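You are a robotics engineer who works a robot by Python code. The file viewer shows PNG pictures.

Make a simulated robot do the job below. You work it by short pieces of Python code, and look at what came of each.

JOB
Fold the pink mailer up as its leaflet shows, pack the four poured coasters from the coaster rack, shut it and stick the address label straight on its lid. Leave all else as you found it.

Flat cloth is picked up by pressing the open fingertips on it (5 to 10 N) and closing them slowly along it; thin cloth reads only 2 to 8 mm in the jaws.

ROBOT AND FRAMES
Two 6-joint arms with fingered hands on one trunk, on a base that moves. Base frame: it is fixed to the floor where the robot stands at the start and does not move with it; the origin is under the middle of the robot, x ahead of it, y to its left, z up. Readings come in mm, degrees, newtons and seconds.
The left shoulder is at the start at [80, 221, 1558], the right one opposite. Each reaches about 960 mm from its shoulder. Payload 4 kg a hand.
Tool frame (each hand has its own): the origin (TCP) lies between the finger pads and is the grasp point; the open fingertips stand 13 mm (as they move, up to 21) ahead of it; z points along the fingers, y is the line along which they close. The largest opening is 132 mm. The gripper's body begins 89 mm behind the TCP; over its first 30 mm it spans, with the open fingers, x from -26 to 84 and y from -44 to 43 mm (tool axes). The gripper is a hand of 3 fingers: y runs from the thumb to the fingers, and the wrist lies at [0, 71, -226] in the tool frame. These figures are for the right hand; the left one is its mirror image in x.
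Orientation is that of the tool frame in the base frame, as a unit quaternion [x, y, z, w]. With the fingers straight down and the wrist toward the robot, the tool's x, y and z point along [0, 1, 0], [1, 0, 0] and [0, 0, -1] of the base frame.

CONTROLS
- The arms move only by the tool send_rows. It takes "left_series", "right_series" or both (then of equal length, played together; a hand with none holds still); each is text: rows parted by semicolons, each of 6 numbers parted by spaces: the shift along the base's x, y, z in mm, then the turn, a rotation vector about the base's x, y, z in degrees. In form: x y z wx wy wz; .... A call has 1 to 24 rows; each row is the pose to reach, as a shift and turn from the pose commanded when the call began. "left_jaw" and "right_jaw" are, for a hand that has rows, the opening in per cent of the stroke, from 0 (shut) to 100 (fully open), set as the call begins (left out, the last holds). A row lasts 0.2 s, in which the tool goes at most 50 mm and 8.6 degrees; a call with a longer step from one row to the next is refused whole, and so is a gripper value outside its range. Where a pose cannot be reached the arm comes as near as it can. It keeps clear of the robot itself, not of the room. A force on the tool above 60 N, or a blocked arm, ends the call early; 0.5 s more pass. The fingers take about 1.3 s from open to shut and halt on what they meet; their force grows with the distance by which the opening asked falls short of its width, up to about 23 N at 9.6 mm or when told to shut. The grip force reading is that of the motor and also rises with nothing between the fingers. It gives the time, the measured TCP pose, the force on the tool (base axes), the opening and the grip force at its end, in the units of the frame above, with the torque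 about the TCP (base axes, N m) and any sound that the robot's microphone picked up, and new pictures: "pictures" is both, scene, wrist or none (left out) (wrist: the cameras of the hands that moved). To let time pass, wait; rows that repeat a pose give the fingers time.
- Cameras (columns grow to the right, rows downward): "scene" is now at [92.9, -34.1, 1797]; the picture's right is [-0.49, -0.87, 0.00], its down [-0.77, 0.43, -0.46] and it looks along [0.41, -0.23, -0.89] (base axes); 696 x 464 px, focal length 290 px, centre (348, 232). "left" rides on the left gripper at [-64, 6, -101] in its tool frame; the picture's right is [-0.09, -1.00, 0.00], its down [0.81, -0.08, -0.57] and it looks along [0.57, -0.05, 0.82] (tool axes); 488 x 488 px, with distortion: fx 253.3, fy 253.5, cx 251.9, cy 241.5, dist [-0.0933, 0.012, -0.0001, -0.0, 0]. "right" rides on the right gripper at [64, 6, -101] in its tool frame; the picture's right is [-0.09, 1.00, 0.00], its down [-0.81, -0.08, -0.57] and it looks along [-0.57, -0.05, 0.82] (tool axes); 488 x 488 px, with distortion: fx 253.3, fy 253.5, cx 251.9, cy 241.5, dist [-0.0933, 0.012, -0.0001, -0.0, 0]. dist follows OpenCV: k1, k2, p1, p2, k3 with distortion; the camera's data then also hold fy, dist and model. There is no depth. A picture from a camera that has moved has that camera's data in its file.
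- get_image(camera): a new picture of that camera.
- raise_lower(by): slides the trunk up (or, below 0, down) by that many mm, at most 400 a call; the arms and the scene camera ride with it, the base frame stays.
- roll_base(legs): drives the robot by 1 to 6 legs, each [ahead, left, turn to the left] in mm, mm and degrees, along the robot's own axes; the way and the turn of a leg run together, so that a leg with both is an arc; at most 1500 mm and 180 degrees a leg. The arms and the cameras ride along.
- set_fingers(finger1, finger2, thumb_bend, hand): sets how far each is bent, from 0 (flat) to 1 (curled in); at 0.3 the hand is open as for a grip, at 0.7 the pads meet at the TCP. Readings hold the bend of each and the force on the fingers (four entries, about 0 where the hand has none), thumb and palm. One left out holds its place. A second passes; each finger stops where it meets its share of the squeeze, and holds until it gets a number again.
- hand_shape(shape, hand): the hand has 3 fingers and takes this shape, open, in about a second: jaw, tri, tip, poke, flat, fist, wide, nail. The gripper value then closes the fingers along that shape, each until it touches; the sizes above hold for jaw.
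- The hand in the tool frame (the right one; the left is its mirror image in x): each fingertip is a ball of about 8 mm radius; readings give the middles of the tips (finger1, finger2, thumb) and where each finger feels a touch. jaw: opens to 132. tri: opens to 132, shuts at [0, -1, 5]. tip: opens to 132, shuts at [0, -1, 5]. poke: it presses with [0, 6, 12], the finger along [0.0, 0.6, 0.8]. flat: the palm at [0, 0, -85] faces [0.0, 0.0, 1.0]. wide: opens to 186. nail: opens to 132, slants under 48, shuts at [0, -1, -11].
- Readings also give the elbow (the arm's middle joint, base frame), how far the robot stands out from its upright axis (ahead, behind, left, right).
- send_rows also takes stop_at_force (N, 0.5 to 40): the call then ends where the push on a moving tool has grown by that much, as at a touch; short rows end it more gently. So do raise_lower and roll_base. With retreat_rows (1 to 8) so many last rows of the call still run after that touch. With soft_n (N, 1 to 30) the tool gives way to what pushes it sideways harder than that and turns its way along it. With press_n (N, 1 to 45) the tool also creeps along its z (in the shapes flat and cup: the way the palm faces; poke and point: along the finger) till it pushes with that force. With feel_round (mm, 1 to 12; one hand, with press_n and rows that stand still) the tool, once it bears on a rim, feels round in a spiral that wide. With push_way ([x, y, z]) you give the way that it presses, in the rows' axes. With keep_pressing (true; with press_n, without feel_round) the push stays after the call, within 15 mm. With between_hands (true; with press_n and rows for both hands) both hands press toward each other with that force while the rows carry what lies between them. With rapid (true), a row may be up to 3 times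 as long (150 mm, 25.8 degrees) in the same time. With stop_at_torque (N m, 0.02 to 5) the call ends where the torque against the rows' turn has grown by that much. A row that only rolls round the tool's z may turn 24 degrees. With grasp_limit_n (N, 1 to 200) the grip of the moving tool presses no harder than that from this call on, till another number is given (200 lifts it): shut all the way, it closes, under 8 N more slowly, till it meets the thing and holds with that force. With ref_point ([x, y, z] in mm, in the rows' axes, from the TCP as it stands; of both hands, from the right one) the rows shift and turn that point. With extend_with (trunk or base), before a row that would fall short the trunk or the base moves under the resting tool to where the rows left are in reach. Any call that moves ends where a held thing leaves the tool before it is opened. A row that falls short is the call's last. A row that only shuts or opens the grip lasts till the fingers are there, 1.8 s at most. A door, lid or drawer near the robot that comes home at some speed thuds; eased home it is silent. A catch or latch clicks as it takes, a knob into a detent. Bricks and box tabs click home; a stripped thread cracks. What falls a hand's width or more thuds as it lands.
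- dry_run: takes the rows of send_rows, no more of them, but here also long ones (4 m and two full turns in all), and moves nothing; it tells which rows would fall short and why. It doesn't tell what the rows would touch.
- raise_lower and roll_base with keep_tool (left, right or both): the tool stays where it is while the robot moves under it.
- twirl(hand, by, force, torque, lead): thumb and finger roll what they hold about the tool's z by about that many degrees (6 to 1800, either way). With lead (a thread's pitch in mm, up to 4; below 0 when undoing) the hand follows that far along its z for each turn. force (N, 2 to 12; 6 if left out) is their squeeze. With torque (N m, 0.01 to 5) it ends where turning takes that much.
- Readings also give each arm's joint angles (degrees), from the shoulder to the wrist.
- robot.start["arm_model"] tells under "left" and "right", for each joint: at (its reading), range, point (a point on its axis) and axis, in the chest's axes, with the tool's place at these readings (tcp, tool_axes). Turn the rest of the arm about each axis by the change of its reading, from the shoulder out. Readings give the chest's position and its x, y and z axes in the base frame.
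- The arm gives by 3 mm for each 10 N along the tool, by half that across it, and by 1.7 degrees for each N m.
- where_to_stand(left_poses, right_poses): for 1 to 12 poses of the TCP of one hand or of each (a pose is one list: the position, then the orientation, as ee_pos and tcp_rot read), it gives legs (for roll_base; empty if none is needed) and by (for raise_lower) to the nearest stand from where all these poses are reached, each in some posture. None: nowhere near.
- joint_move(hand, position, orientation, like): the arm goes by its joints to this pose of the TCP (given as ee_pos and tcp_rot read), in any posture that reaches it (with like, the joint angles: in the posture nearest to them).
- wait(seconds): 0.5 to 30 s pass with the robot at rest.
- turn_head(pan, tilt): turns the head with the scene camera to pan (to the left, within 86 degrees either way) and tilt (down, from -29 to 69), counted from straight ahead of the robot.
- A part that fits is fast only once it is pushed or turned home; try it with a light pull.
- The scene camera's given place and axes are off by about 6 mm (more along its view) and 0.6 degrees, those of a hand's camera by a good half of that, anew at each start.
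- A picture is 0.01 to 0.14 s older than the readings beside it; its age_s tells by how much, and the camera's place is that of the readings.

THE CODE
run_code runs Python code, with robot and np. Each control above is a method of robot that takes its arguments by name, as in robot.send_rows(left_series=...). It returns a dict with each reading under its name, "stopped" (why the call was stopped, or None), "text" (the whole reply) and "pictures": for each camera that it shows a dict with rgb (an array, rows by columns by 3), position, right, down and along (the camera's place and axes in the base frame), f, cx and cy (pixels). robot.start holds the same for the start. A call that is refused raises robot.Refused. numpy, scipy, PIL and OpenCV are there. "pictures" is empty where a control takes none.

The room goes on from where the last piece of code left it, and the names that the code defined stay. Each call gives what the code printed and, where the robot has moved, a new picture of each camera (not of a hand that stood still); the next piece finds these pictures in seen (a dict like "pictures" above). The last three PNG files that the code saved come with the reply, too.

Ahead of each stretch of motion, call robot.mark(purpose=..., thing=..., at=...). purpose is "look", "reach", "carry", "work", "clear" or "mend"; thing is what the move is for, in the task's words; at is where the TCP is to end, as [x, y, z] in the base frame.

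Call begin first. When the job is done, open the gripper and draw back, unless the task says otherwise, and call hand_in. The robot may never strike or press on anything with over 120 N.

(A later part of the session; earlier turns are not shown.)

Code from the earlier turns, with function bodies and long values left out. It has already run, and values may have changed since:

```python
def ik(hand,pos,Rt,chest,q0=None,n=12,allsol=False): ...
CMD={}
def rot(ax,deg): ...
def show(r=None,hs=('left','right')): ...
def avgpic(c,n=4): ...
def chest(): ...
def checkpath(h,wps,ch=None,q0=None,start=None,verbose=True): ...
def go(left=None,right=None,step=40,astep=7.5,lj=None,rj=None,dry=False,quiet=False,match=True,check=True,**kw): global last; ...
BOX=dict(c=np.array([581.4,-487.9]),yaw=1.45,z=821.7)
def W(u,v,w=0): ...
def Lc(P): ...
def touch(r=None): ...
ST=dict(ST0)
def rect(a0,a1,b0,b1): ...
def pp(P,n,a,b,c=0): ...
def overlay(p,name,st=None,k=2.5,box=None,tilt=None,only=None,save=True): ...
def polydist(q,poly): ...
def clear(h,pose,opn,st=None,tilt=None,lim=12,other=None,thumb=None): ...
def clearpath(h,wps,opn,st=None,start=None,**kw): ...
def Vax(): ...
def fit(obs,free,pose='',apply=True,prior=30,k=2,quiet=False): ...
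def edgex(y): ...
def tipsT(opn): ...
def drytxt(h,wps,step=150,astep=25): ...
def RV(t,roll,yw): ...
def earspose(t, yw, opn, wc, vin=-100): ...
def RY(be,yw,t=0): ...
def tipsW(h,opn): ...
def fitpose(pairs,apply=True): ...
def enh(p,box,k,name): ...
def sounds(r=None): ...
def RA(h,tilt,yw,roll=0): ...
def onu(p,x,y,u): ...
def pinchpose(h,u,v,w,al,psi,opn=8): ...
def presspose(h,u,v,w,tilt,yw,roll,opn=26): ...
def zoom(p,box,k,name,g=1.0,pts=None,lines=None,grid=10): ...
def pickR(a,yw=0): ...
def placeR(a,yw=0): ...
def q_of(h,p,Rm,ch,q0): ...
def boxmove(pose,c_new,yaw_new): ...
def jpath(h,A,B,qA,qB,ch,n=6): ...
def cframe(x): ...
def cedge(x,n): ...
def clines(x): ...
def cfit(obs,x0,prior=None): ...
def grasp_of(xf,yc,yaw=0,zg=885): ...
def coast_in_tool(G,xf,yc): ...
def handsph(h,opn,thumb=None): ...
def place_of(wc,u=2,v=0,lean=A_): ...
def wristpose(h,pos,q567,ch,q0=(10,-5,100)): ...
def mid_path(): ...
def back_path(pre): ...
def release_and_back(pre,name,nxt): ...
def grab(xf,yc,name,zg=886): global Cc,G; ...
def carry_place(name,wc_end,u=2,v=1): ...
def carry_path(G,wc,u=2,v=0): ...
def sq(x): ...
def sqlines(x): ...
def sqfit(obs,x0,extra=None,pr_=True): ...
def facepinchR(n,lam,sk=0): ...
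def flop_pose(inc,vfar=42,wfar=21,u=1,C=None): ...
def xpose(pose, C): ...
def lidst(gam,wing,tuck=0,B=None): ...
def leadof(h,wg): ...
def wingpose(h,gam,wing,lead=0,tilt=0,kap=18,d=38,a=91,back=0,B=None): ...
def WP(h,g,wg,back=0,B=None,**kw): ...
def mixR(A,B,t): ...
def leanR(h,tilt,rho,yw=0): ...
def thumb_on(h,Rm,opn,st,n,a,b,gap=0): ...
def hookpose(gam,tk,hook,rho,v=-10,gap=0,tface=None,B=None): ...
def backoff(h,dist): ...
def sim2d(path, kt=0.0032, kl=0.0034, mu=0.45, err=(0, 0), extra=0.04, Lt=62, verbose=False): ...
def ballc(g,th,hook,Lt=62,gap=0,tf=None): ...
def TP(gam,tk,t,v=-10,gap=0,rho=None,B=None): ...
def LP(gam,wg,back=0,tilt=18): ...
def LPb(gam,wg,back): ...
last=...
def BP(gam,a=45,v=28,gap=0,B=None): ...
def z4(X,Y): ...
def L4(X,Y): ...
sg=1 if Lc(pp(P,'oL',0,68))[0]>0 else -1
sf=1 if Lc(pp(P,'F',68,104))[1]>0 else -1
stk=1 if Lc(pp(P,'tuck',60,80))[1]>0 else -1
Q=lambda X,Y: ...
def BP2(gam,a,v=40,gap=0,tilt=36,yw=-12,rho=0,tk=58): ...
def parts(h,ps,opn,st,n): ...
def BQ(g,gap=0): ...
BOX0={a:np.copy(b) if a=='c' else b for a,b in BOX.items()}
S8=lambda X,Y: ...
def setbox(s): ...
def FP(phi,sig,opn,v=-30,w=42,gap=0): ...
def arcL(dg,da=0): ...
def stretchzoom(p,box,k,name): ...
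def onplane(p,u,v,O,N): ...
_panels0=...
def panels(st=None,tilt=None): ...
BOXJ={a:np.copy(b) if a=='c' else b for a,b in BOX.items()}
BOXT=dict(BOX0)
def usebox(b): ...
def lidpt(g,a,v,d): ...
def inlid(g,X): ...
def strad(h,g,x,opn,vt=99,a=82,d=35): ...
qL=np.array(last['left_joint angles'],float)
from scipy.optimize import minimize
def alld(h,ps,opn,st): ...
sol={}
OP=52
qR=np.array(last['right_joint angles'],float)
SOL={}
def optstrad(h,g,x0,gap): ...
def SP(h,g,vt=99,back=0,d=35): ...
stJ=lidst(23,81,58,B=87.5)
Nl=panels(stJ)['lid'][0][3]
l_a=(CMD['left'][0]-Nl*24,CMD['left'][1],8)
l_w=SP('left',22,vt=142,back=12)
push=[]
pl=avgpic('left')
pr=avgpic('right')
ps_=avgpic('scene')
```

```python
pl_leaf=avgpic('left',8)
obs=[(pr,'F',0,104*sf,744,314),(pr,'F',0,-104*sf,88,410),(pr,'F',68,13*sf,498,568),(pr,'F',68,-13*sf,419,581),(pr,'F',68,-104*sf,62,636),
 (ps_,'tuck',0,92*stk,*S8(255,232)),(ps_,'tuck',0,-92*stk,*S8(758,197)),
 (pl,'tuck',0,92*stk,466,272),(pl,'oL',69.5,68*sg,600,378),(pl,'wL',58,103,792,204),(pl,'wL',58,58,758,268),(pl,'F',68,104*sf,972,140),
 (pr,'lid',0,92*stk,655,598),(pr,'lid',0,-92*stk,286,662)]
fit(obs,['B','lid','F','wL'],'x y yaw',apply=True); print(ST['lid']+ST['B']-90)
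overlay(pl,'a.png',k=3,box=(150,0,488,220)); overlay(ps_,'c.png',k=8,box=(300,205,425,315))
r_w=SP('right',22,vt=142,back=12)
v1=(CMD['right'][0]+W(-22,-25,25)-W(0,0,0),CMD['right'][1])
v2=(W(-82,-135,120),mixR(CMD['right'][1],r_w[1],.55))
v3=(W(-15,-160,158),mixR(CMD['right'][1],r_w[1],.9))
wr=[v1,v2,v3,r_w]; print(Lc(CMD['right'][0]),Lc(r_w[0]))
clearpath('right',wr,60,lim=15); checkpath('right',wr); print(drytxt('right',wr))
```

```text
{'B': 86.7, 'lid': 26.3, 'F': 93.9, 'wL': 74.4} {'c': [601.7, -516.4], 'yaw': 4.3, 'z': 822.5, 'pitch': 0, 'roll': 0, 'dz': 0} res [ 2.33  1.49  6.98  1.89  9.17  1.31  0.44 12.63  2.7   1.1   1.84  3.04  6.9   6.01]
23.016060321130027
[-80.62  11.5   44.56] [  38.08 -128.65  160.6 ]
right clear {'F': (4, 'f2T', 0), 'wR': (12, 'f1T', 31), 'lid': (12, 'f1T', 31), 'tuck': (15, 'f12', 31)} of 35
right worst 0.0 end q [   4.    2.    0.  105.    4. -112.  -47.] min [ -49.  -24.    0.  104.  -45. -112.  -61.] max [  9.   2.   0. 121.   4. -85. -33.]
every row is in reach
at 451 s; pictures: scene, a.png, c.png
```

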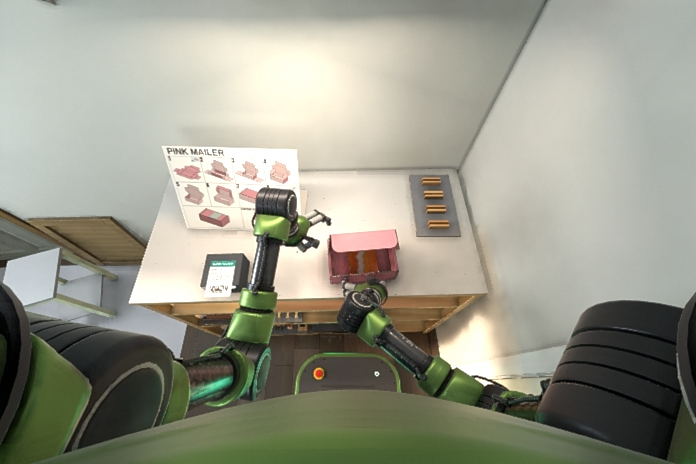

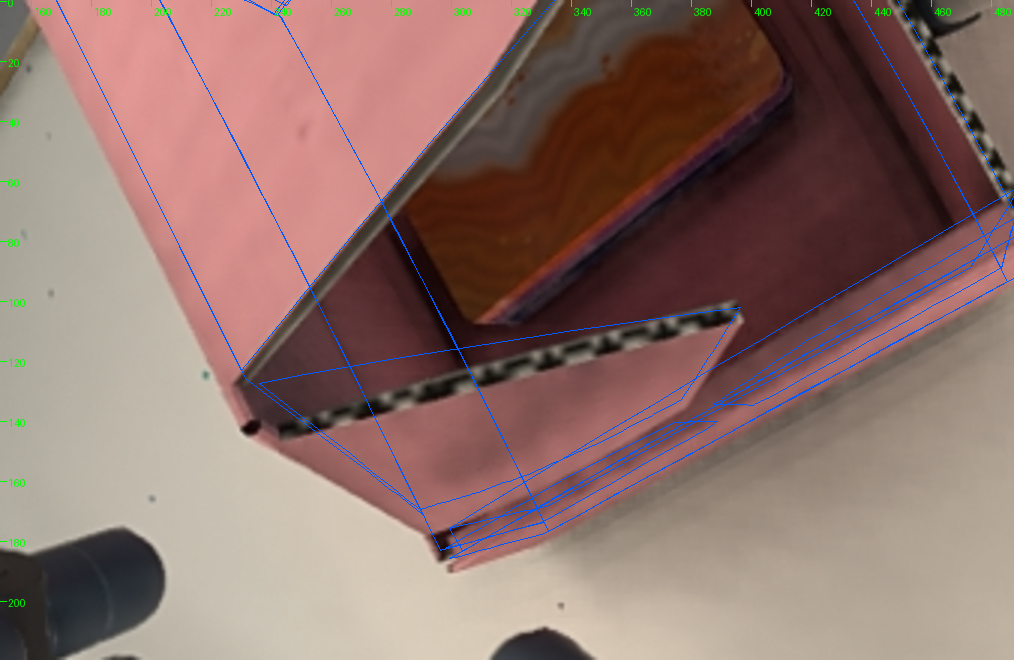

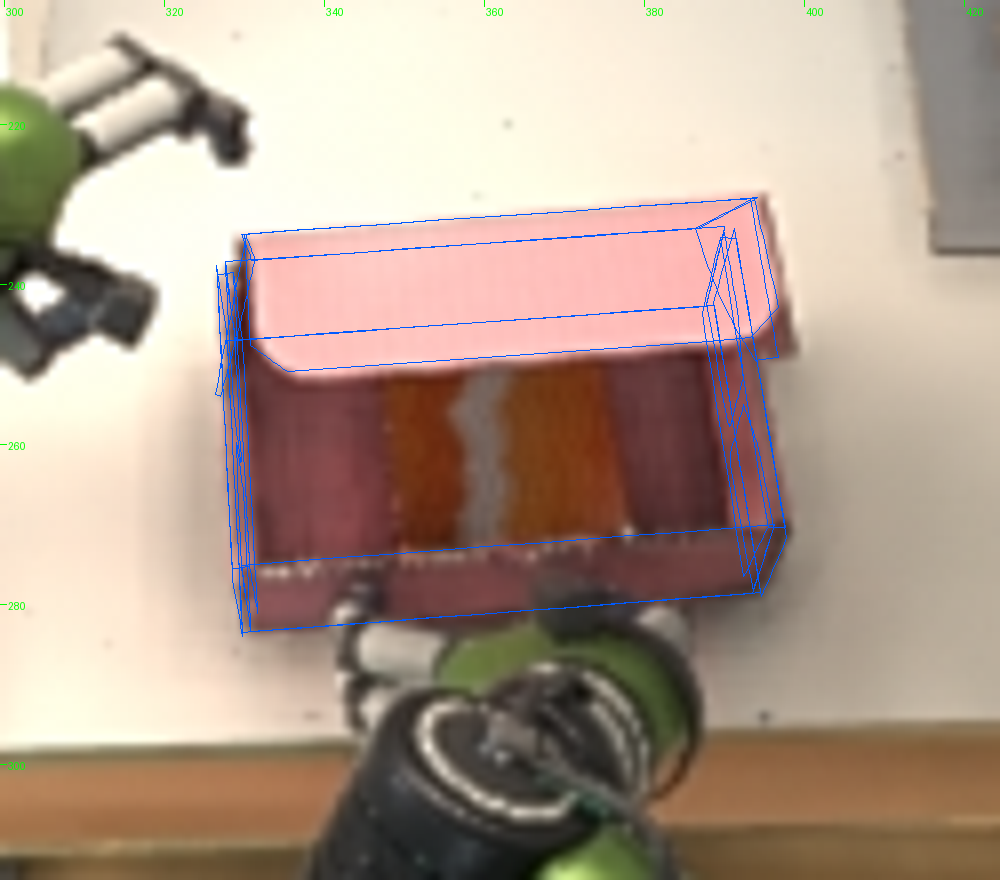

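```python
panels=_panels0
ST.update(F=86,wL=80,wR=79); BOX['yaw']=3.6; BOX['c']=np.array([602.5,-517.])
r_w=SP('right',22,vt=146,back=12)
v3=(W(-15,-168,158),mixR(CMD['right'][1],r_w[1],.9))
wr=[v1,v2,v3,r_w]
clearpath('right',wr,60,lim=15)
robot.mark(purpose='reach',thing='right wing of the mailer lid',at=r_w[0].round().tolist())
go(right=wr,rj=28,step=32,astep=8)
pl=avgpic('left'); pr=avgpic('right'); ps_=avgpic('scene')
overlay(pl,'a.png',k=3,box=(150,0,488,220)); overlay(pr,'b.png',k=3,box=(0,0,338,220)); overlay(ps_,'c.png',k=8,box=(300,205,425,315))
```

```text
right clear {'F': (-3, 'f2T', 0), 'wR': (12, 'f2T', 20), 'lid': (13, 'f1T', 31)} of 35
right pos [ 647.  -646.5  983.7] z [0.41, 0.49, -0.77] y [0.6, 0.49, 0.63] F [-0.3, -0.5, -0.4] open 52.9 grip 0.0 ff [0.0, 0.0, 0.0, 0.0, 0.1, 0.0] q [4.0, 2.0, 0.0, 106.0, 4.0, -113.0, -47.0]
t 453.6 stopped None ["right joints allow a turn about the tool's z of: [0.0, -120.0]", 'stops so far: 2, the hardest at 67 N']
at 454 s; pictures: scene, right, a.png, b.png, c.png
```

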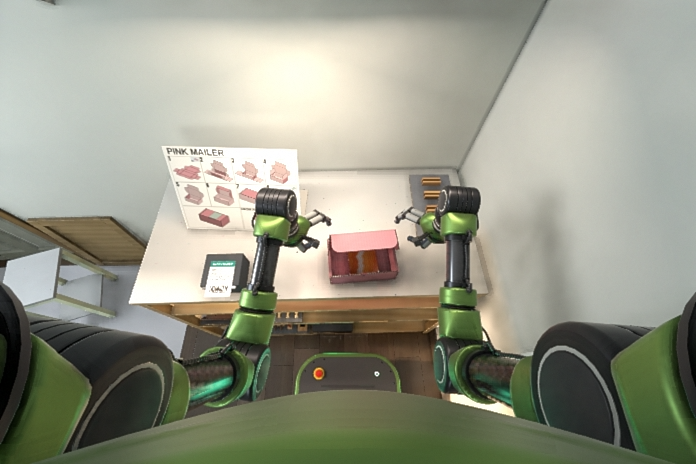

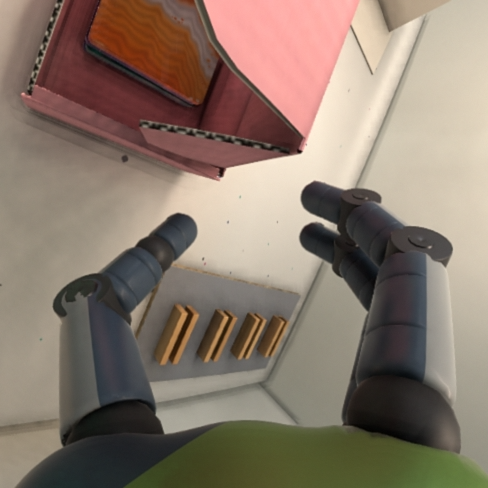

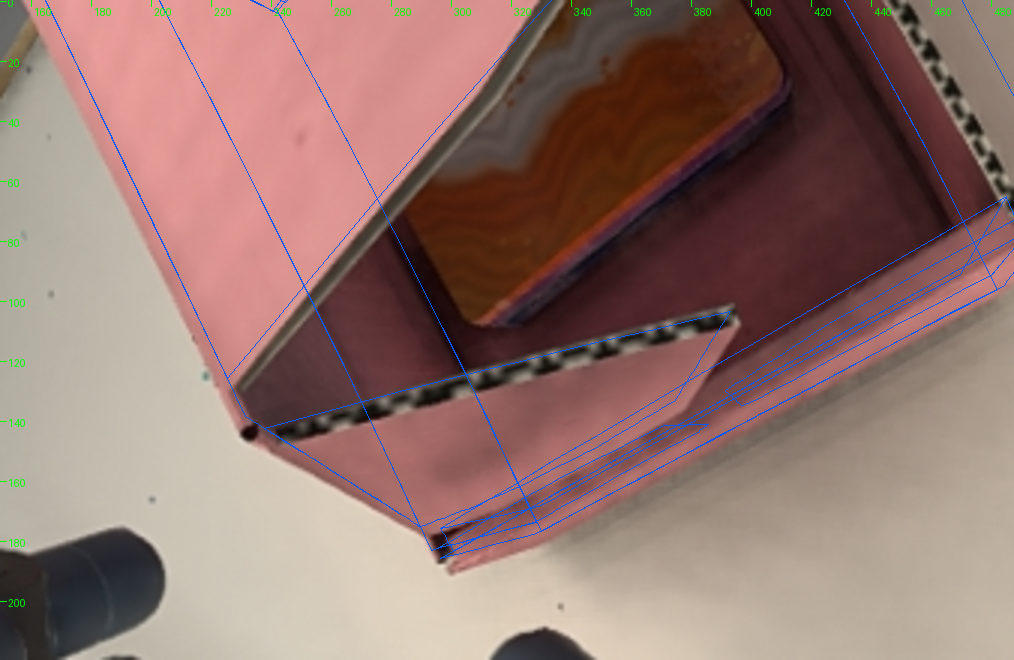

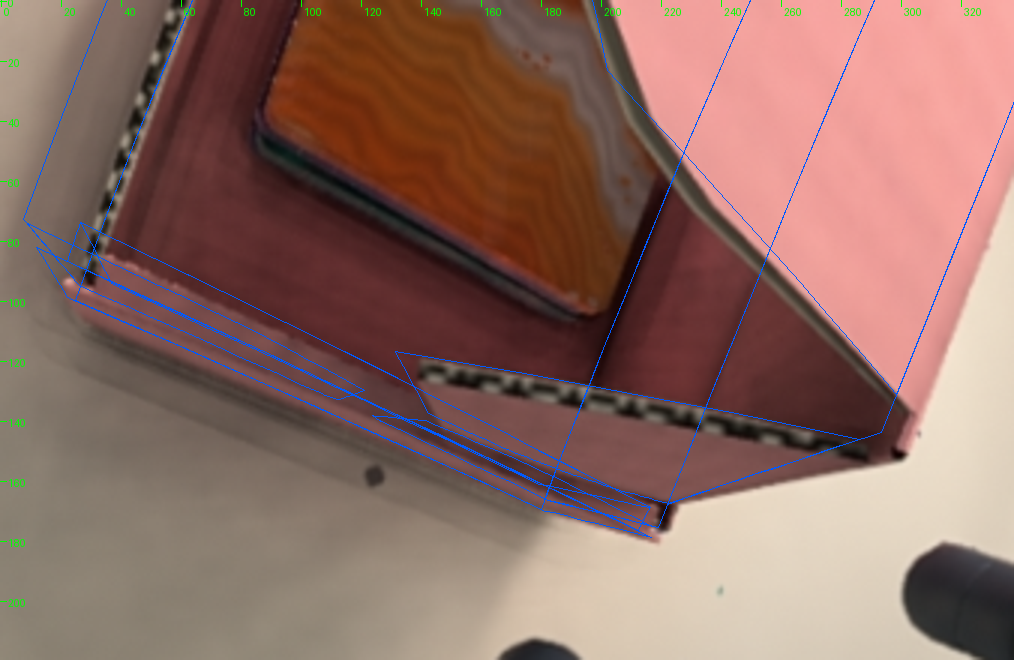

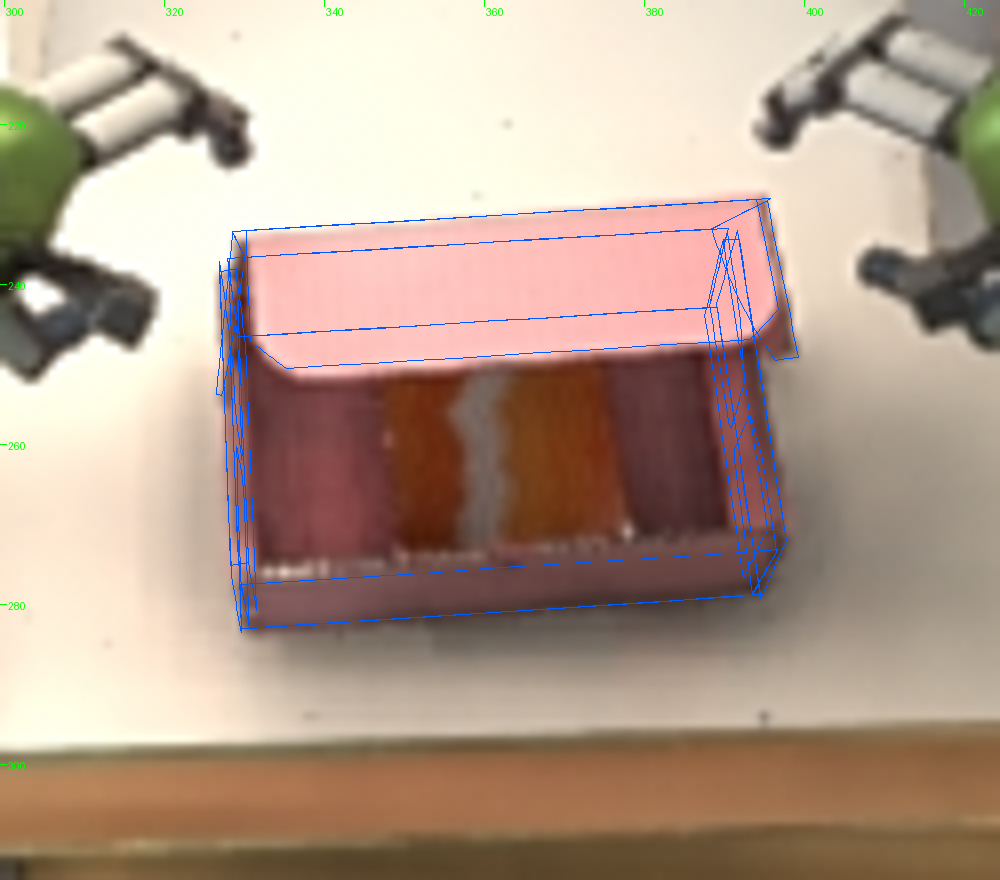

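```python
A3=lambda X,Y:((150+X/3)*2,Y/3*2); B3=lambda X,Y:(X/3*2,Y/3*2)
obs=[(pl,'tuck',0,92*stk,*A3(240,392)),(pl,'oL',69.5,68*sg,*A3(447,565)),(pl,'wL',58,103,*A3(733,306)),(pl,'wL',0,123,*A3(268,428)),(pl,'F',68,104*sf,*A3(1005,212)),
 (pr,'tuck',0,-92*stk,*B3(905,418)),(pr,'oR',69.5,-68*sg,*B3(655,535)),(pr,'wR',58,103,*B3(421,360)),(pr,'wR',0,123,*B3(872,445)),(pr,'F',68,-104*sf,*B3(92,288)),(pr,'oR',69.5,68*sg,*B3(68,285)),
 (pr,'tuck',48,-92*stk,*B3(672,190)),
 (ps_,'tuck',0,92*stk,*S8(255,232)),(ps_,'tuck',0,-92*stk,*S8(758,197))]
P=panels(); print(Lc(pp(P,'oR',69.5,-68*sg)))
if Lc(pp(P,'oR',69.5,-68*sg))[0]<0:
    obs=[(o[0],o[1],o[2],-o[3],*o[4:]) if o[1]=='oR' else o for o in obs]
fit(obs,['B','lid','F','wL','wR','tuck'],'x y yaw',apply=True); g0=ST['lid']+ST['B']-90; print(g0)
overlay(pl,'a.png',k=3,box=(150,0,488,220)); overlay(pr,'b.png',k=3,box=(0,0,338,220))
P=panels(); print('hinge',Lc(pp(P,'lid',0,0)),'Ftop',Lc(pp(P,'F',68,0)))
for h in ('left','right'):
    clearpath(h,[SP(h,22,vt=116,back=2)],OP)
    for g,vt,wg in ((22,116,80),(22,104,95),(30,104,95),(40,104,95),(48,104,95),(54,104,95)):
        print(h,g,clear(h,SP(h,g,vt=vt),OP,lidst(g,wg,58)))
```

```text
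[ -68.  -107.5   69.5]
{'B': 83.6, 'lid': 31.0, 'F': 93.2, 'wL': 79.8, 'wR': 82.7, 'tuck': 52.1} {'c': [604.6, -517.9], 'yaw': 5.3, 'z': 822.5, 'pitch': 0, 'roll': 0, 'dz': 0} res [ 5.88  1.75  3.    2.17  2.71  0.86  4.28  5.97  5.07  6.62  1.98 16.86  0.93  0.97]
24.62403577993871
hinge [73.9   0.   67.57] Ftop [-62.51  -0.    67.89]
left clear {'wL': (3, 'thT', 2), 'lid': (10, 'f1T', 2)} of 3
left 22 {'lid': (3, 'f1T'), 'tuck': (8, 'f12'), 'wL': (2, 'thT')}
left 22 {'lid': (3, 'f1T'), 'tuck': (8, 'f12'), 'wL': (-1, 'thT')}
left 30 {'lid': (2, 'f1T'), 'tuck': (10, 'f12'), 'wL': (-1, 'thT')}
left 40 {'lid': (3, 'f1T'), 'wL': (-1, 'thT')}
left 48 {'lid': (3, 'f1T'), 'wL': (-1, 'thT')}
left 54 {'lid': (3, 'f1T'), 'wL': (-1, 'thT'), 'oL': (9, 'thT'), 'sL': (6, 'thT'), 'iL': (7, 'thT')}
right clear {'lid': (11, 'f1T', 3), 'wR': (4, 'thT', 3)} of 4
right 22 {'lid': (4, 'f1T'), 'tuck': (9, 'f12'), 'wR': (2, 'thT')}
right 22 {'lid': (4, 'f1T'), 'tuck': (9, 'f12'), 'wR': (-1, 'thT')}
right 30 {'lid': (4, 'f1T'), 'tuck': (11, 'f12'), 'wR': (-1, 'thT')}
right 40 {'lid': (4, 'f1T'), 'wR': (-1, 'thT')}
right 48 {'lid': (4, 'f1T'), 'wR': (-1, 'thT')}
right 54 {'lid': (4, 'f1T'), 'wR': (-1, 'thT'), 'oR': (9, 'thT'), 'sR': (6, 'thT'), 'iR': (7, 'thT')}
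at 454 s; pictures: a.png, b.png
```

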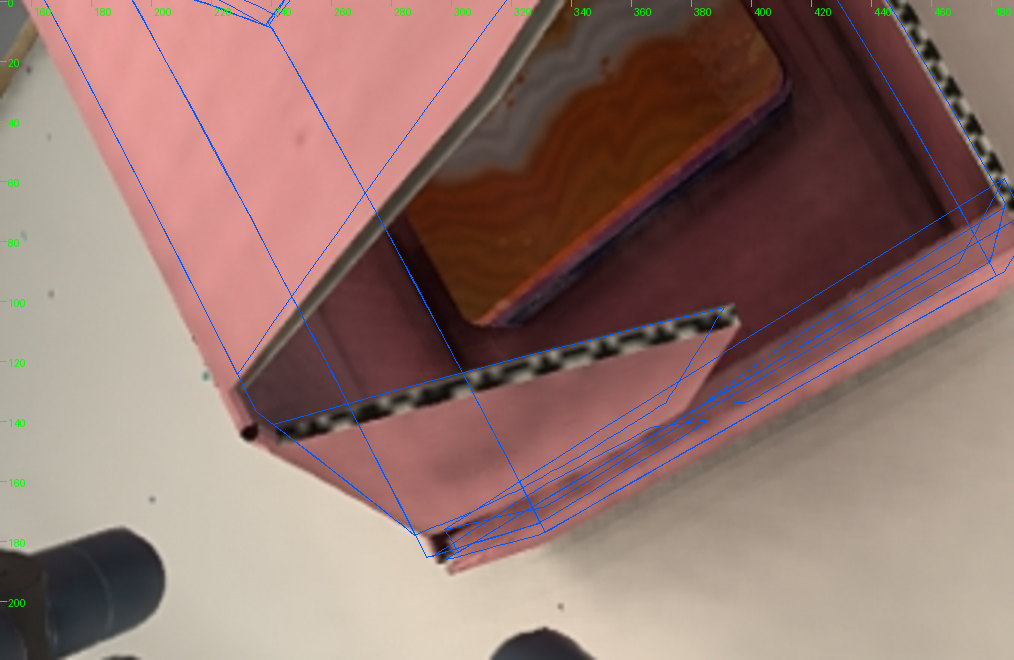

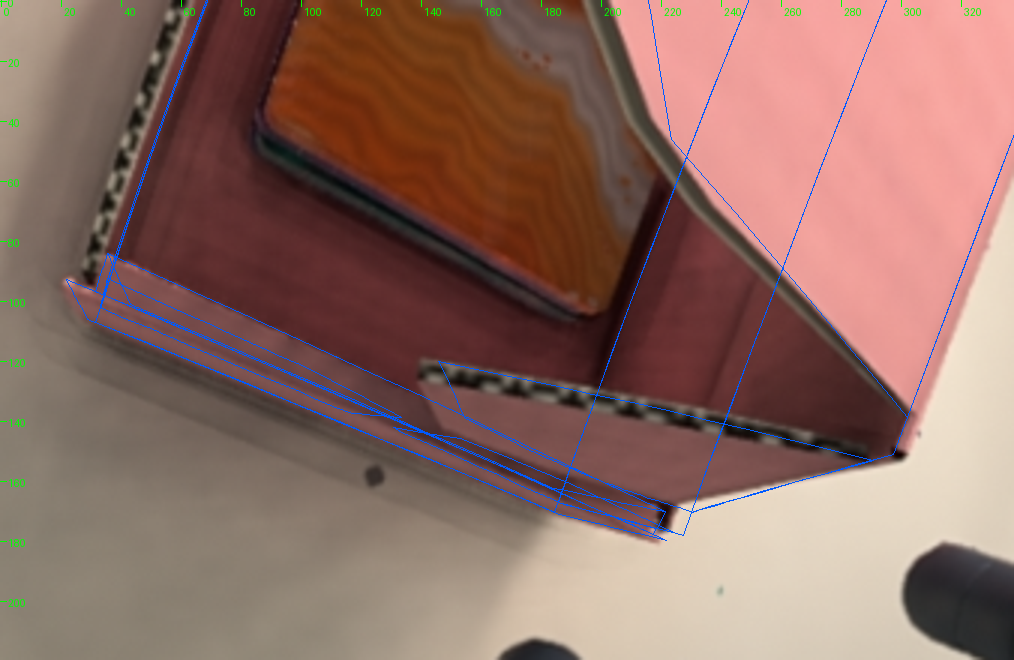

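```python
obs2=[o for o in obs if not (o[1]=='tuck' and o[2]==48)]+[(pl,'B',68,104*sf,*A3(440,558)),(pr,'B',68,-104*sf,*B3(670,528))]
P=panels(); 
if Lc(pp(P,'B',68,104*sf))[1]<0: obs2=[(o[0],o[1],o[2],-o[3],*o[4:]) if o[1]=='B' else o for o in obs2]
ST['tuck']=59
fit(obs2,['B','lid','F','wL','wR'],'x y yaw',apply=True); g0=ST['lid']+ST['B']-90; print(g0)
P=panels(); print('hinge',Lc(pp(P,'lid',0,0)),'Ftop',Lc(pp(P,'F',68,0)))
overlay(pl,'a.png',k=3,box=(150,0,488,220)); overlay(pr,'b.png',k=3,box=(0,0,338,220))
```

```text
{'B': 86.7, 'lid': 26.9, 'F': 92.3, 'wL': 79.9, 'wR': 80.6} {'c': [605.0, -517.1], 'yaw': 4.8, 'z': 822.5, 'pitch': 0, 'roll': 0, 'dz': 0} res [5.59 1.8  0.1  1.35 0.76 4.09 3.87 0.59 1.7  7.94 4.65 1.14 0.66 2.62 1.14]
23.597668579395418
hinge [70.18 -0.   67.89] Ftop [-63.51   0.    67.94]
at 454 s; pictures: a.png, b.png
```

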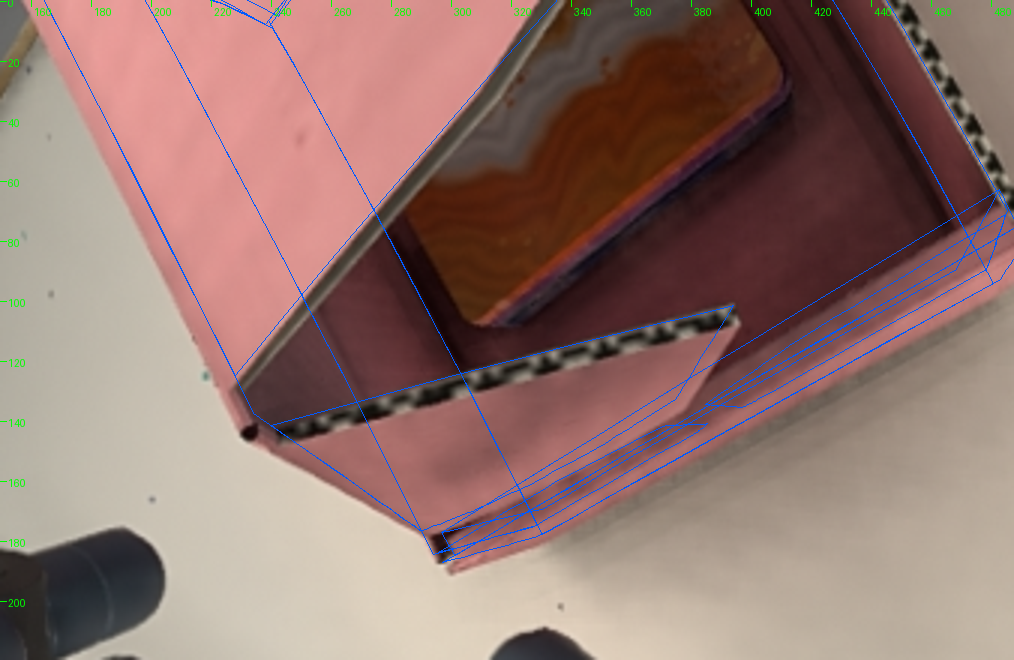

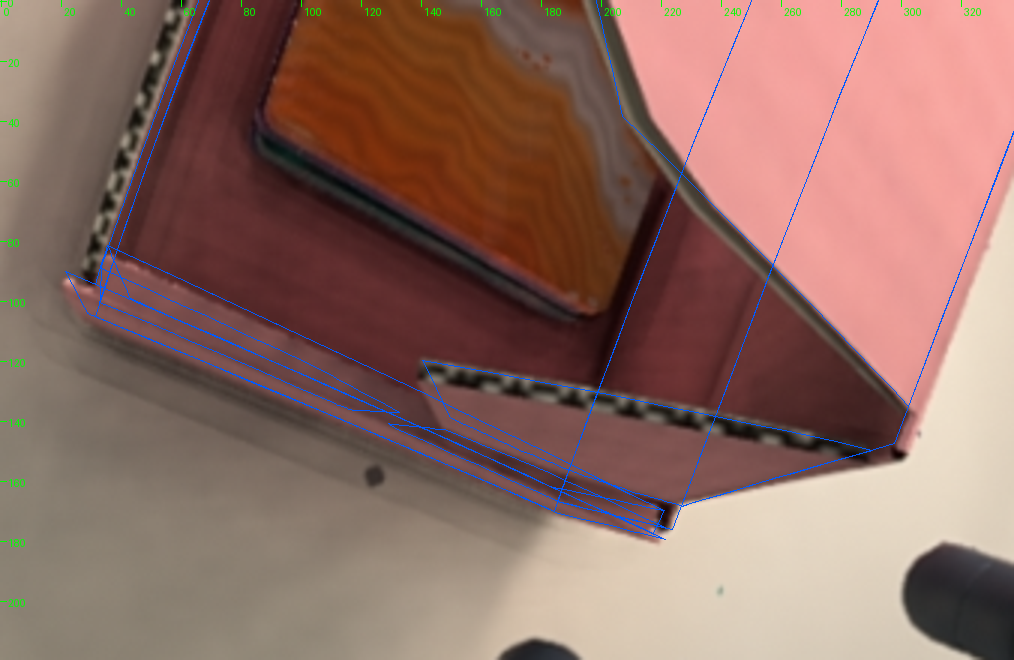

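```python
robot.mark(purpose='work',thing='wings of the mailer lid',at=SP('left',23.5,vt=104)[0].round().tolist())
w_={h:[SP(h,23,vt=120,back=2)+(12,),SP(h,23.5,vt=104)+(5,)] for h in ('left','right')}
go(left=w_['left'],right=w_['right'])
touch()
pl=avgpic('left'); pr=avgpic('right'); ps_=avgpic('scene')
st=lidst(23.6,95,59)
overlay(pl,'a.png',st=st,k=2); overlay(pr,'b.png',st=st,k=2); overlay(ps_,'c.png',st=st,k=8,box=(300,205,425,315))
```

```text
left pos [ 621.2 -424.7  979.2] z [0.41, -0.5, -0.76] y [0.64, -0.44, 0.63] F [-0.9, 1.1, 1.3] open 53.1 grip 0.0 ff [0.1, 0.0, 0.0, 0.0, 2.0, 0.0] q [-14.0, -0.0, 0.0, 108.0, 7.0, -111.0, -24.0]
right pos [ 636.4 -605.5  977.2] z [0.38, 0.52, -0.76] y [0.57, 0.51, 0.64] F [0.5, -1.4, -1.0] open 53.5 grip 0.0 ff [0.0, 0.0, 0.1, 0.1, 1.8, 0.0] q [-1.0, 1.0, 0.0, 107.0, 4.0, -112.0, -44.0]
t 455.6 stopped None ["left joints allow a turn about the tool's z of: [140.0, -200.0]", "right joints allow a turn about the tool's z of: [10.0, -120.0]", 'stops so far: 2, the hardest at 67 N']
['left_touch: [-, -, [-5.4, -31.3, 9.2]]', 'right_touch: [-, -, [6.3, -32.9, 8.1]]']
at 456 s; pictures: scene, right, left, a.png, b.png, c.png
```

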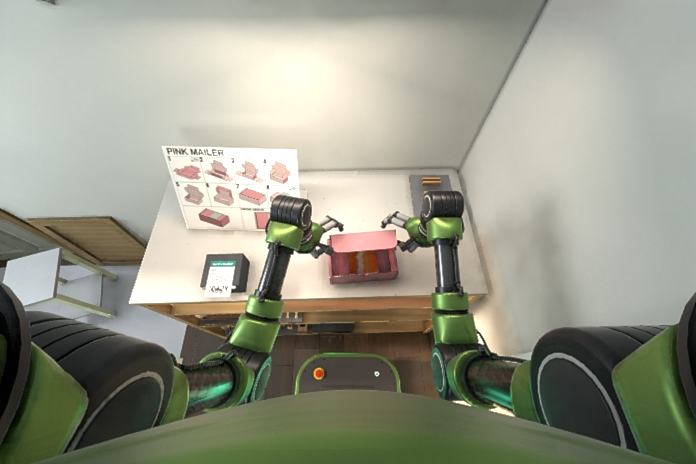

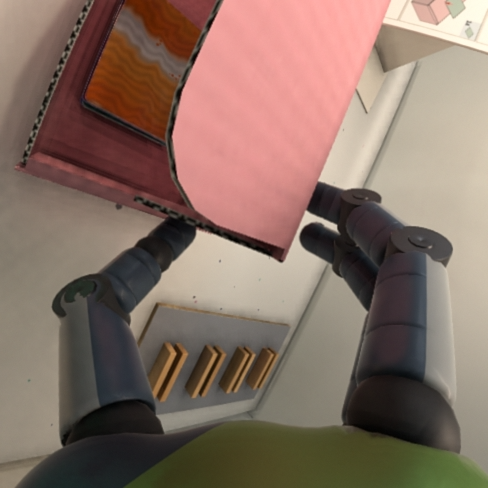

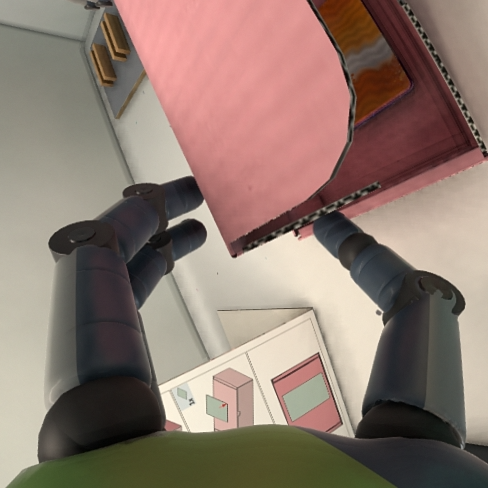

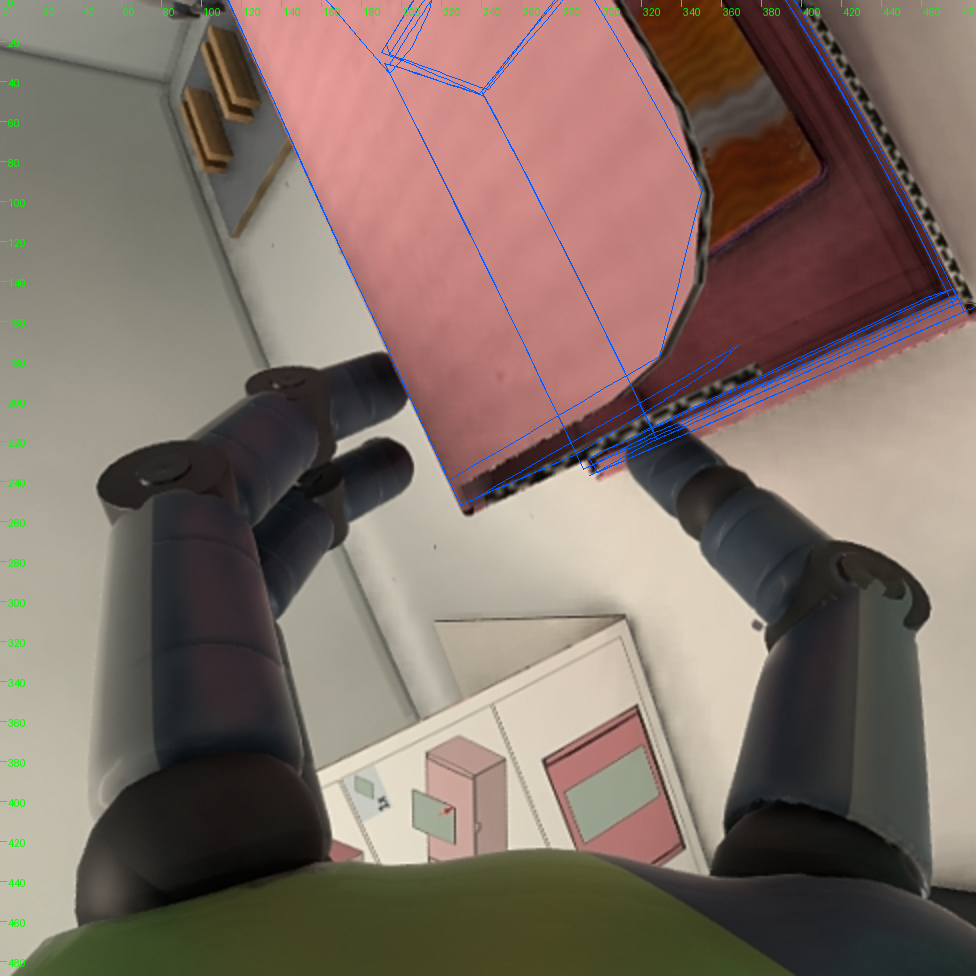

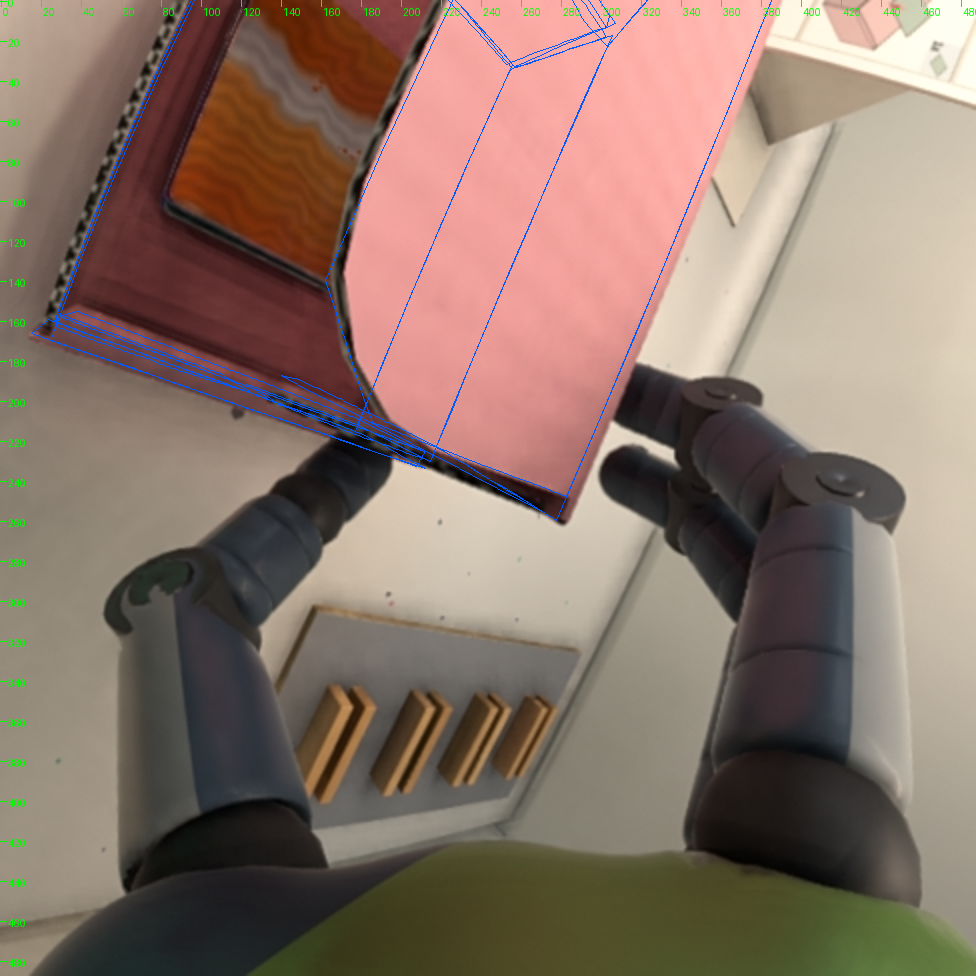

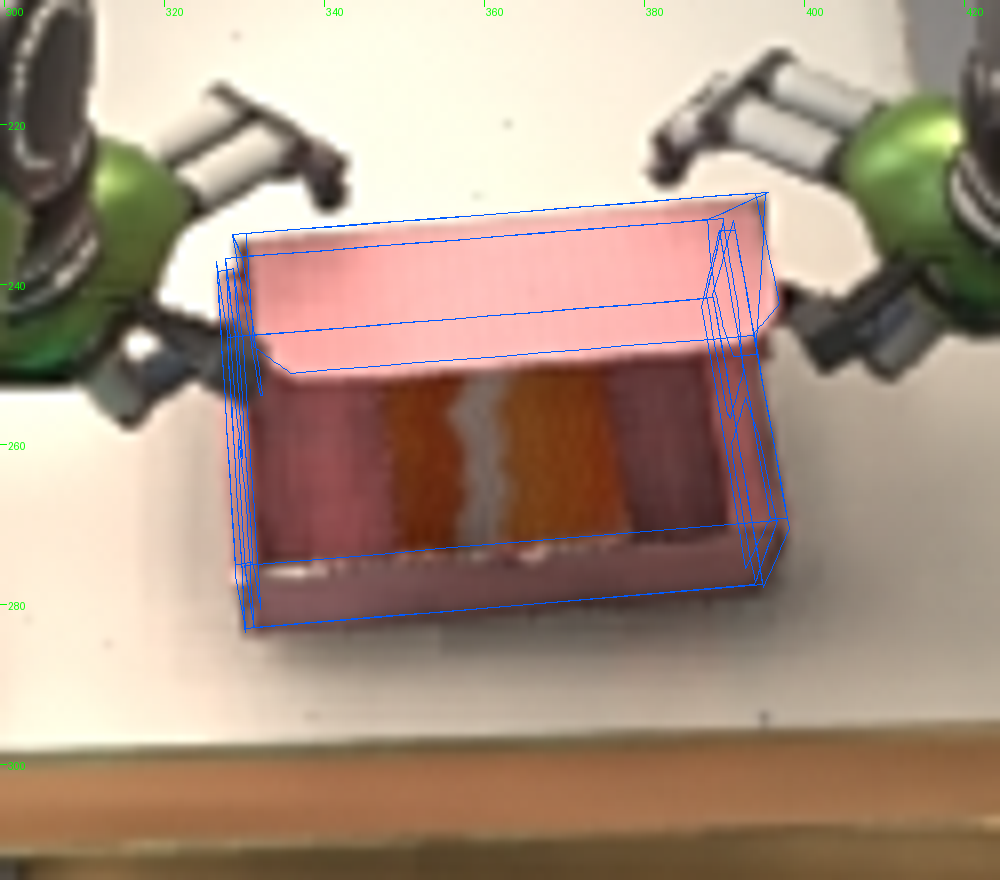

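```python
robot.mark(purpose='work',thing='mailer lid',at=SP('left',53,vt=102)[0].round().tolist())
w_={h:[SP(h,24.5,vt=102),SP(h,31,vt=102),SP(h,37,vt=102)] for h in ('left','right')}
go(left=w_['left'],right=w_['right'],step=5,astep=4)
touch()
pl=avgpic('left'); pr=avgpic('right'); ps_=avgpic('scene')
st=lidst(37,95,59)
overlay(pl,'a.png',st=st,k=2); overlay(pr,'b.png',st=st,k=2); overlay(ps_,'c.png',st=st,k=8,box=(300,205,425,315))
```

```text
left pos [ 605.9 -428.8  964.3] z [0.21, -0.72, -0.66] y [0.51, -0.49, 0.7] F [-1.2, 2.4, 1.4] open 51.7 grip 0.1 ff [0.0, 0.1, 0.0, 0.0, 2.0, 0.0] q [-7.0, 1.0, 0.0, 101.0, 16.0, -109.0, -47.0]
right pos [ 619.6 -603.9  962.7] z [0.17, 0.73, -0.66] y [0.44, 0.54, 0.71] F [0.0, -1.2, 0.3] open 52.2 grip 0.0 ff [0.0, 0.0, 0.0, 0.0, 1.4, 0.0] q [5.0, 4.0, 0.0, 98.0, 12.0, -111.0, -66.0]
t 457.7 stopped None ["left joints allow a turn about the tool's z of: [120.0, -10.0]", "right joints allow a turn about the tool's z of: [0.0, -100.0]", 'stops so far: 2, the hardest at 67 N']
['left_touch: [-, -, [-2.6, -31.2, 9.2]]', 'right_touch: [-, -, [3.0, -30.8, 9.5]]']
at 458 s; pictures: scene, right, left, a.png, b.png, c.png
```

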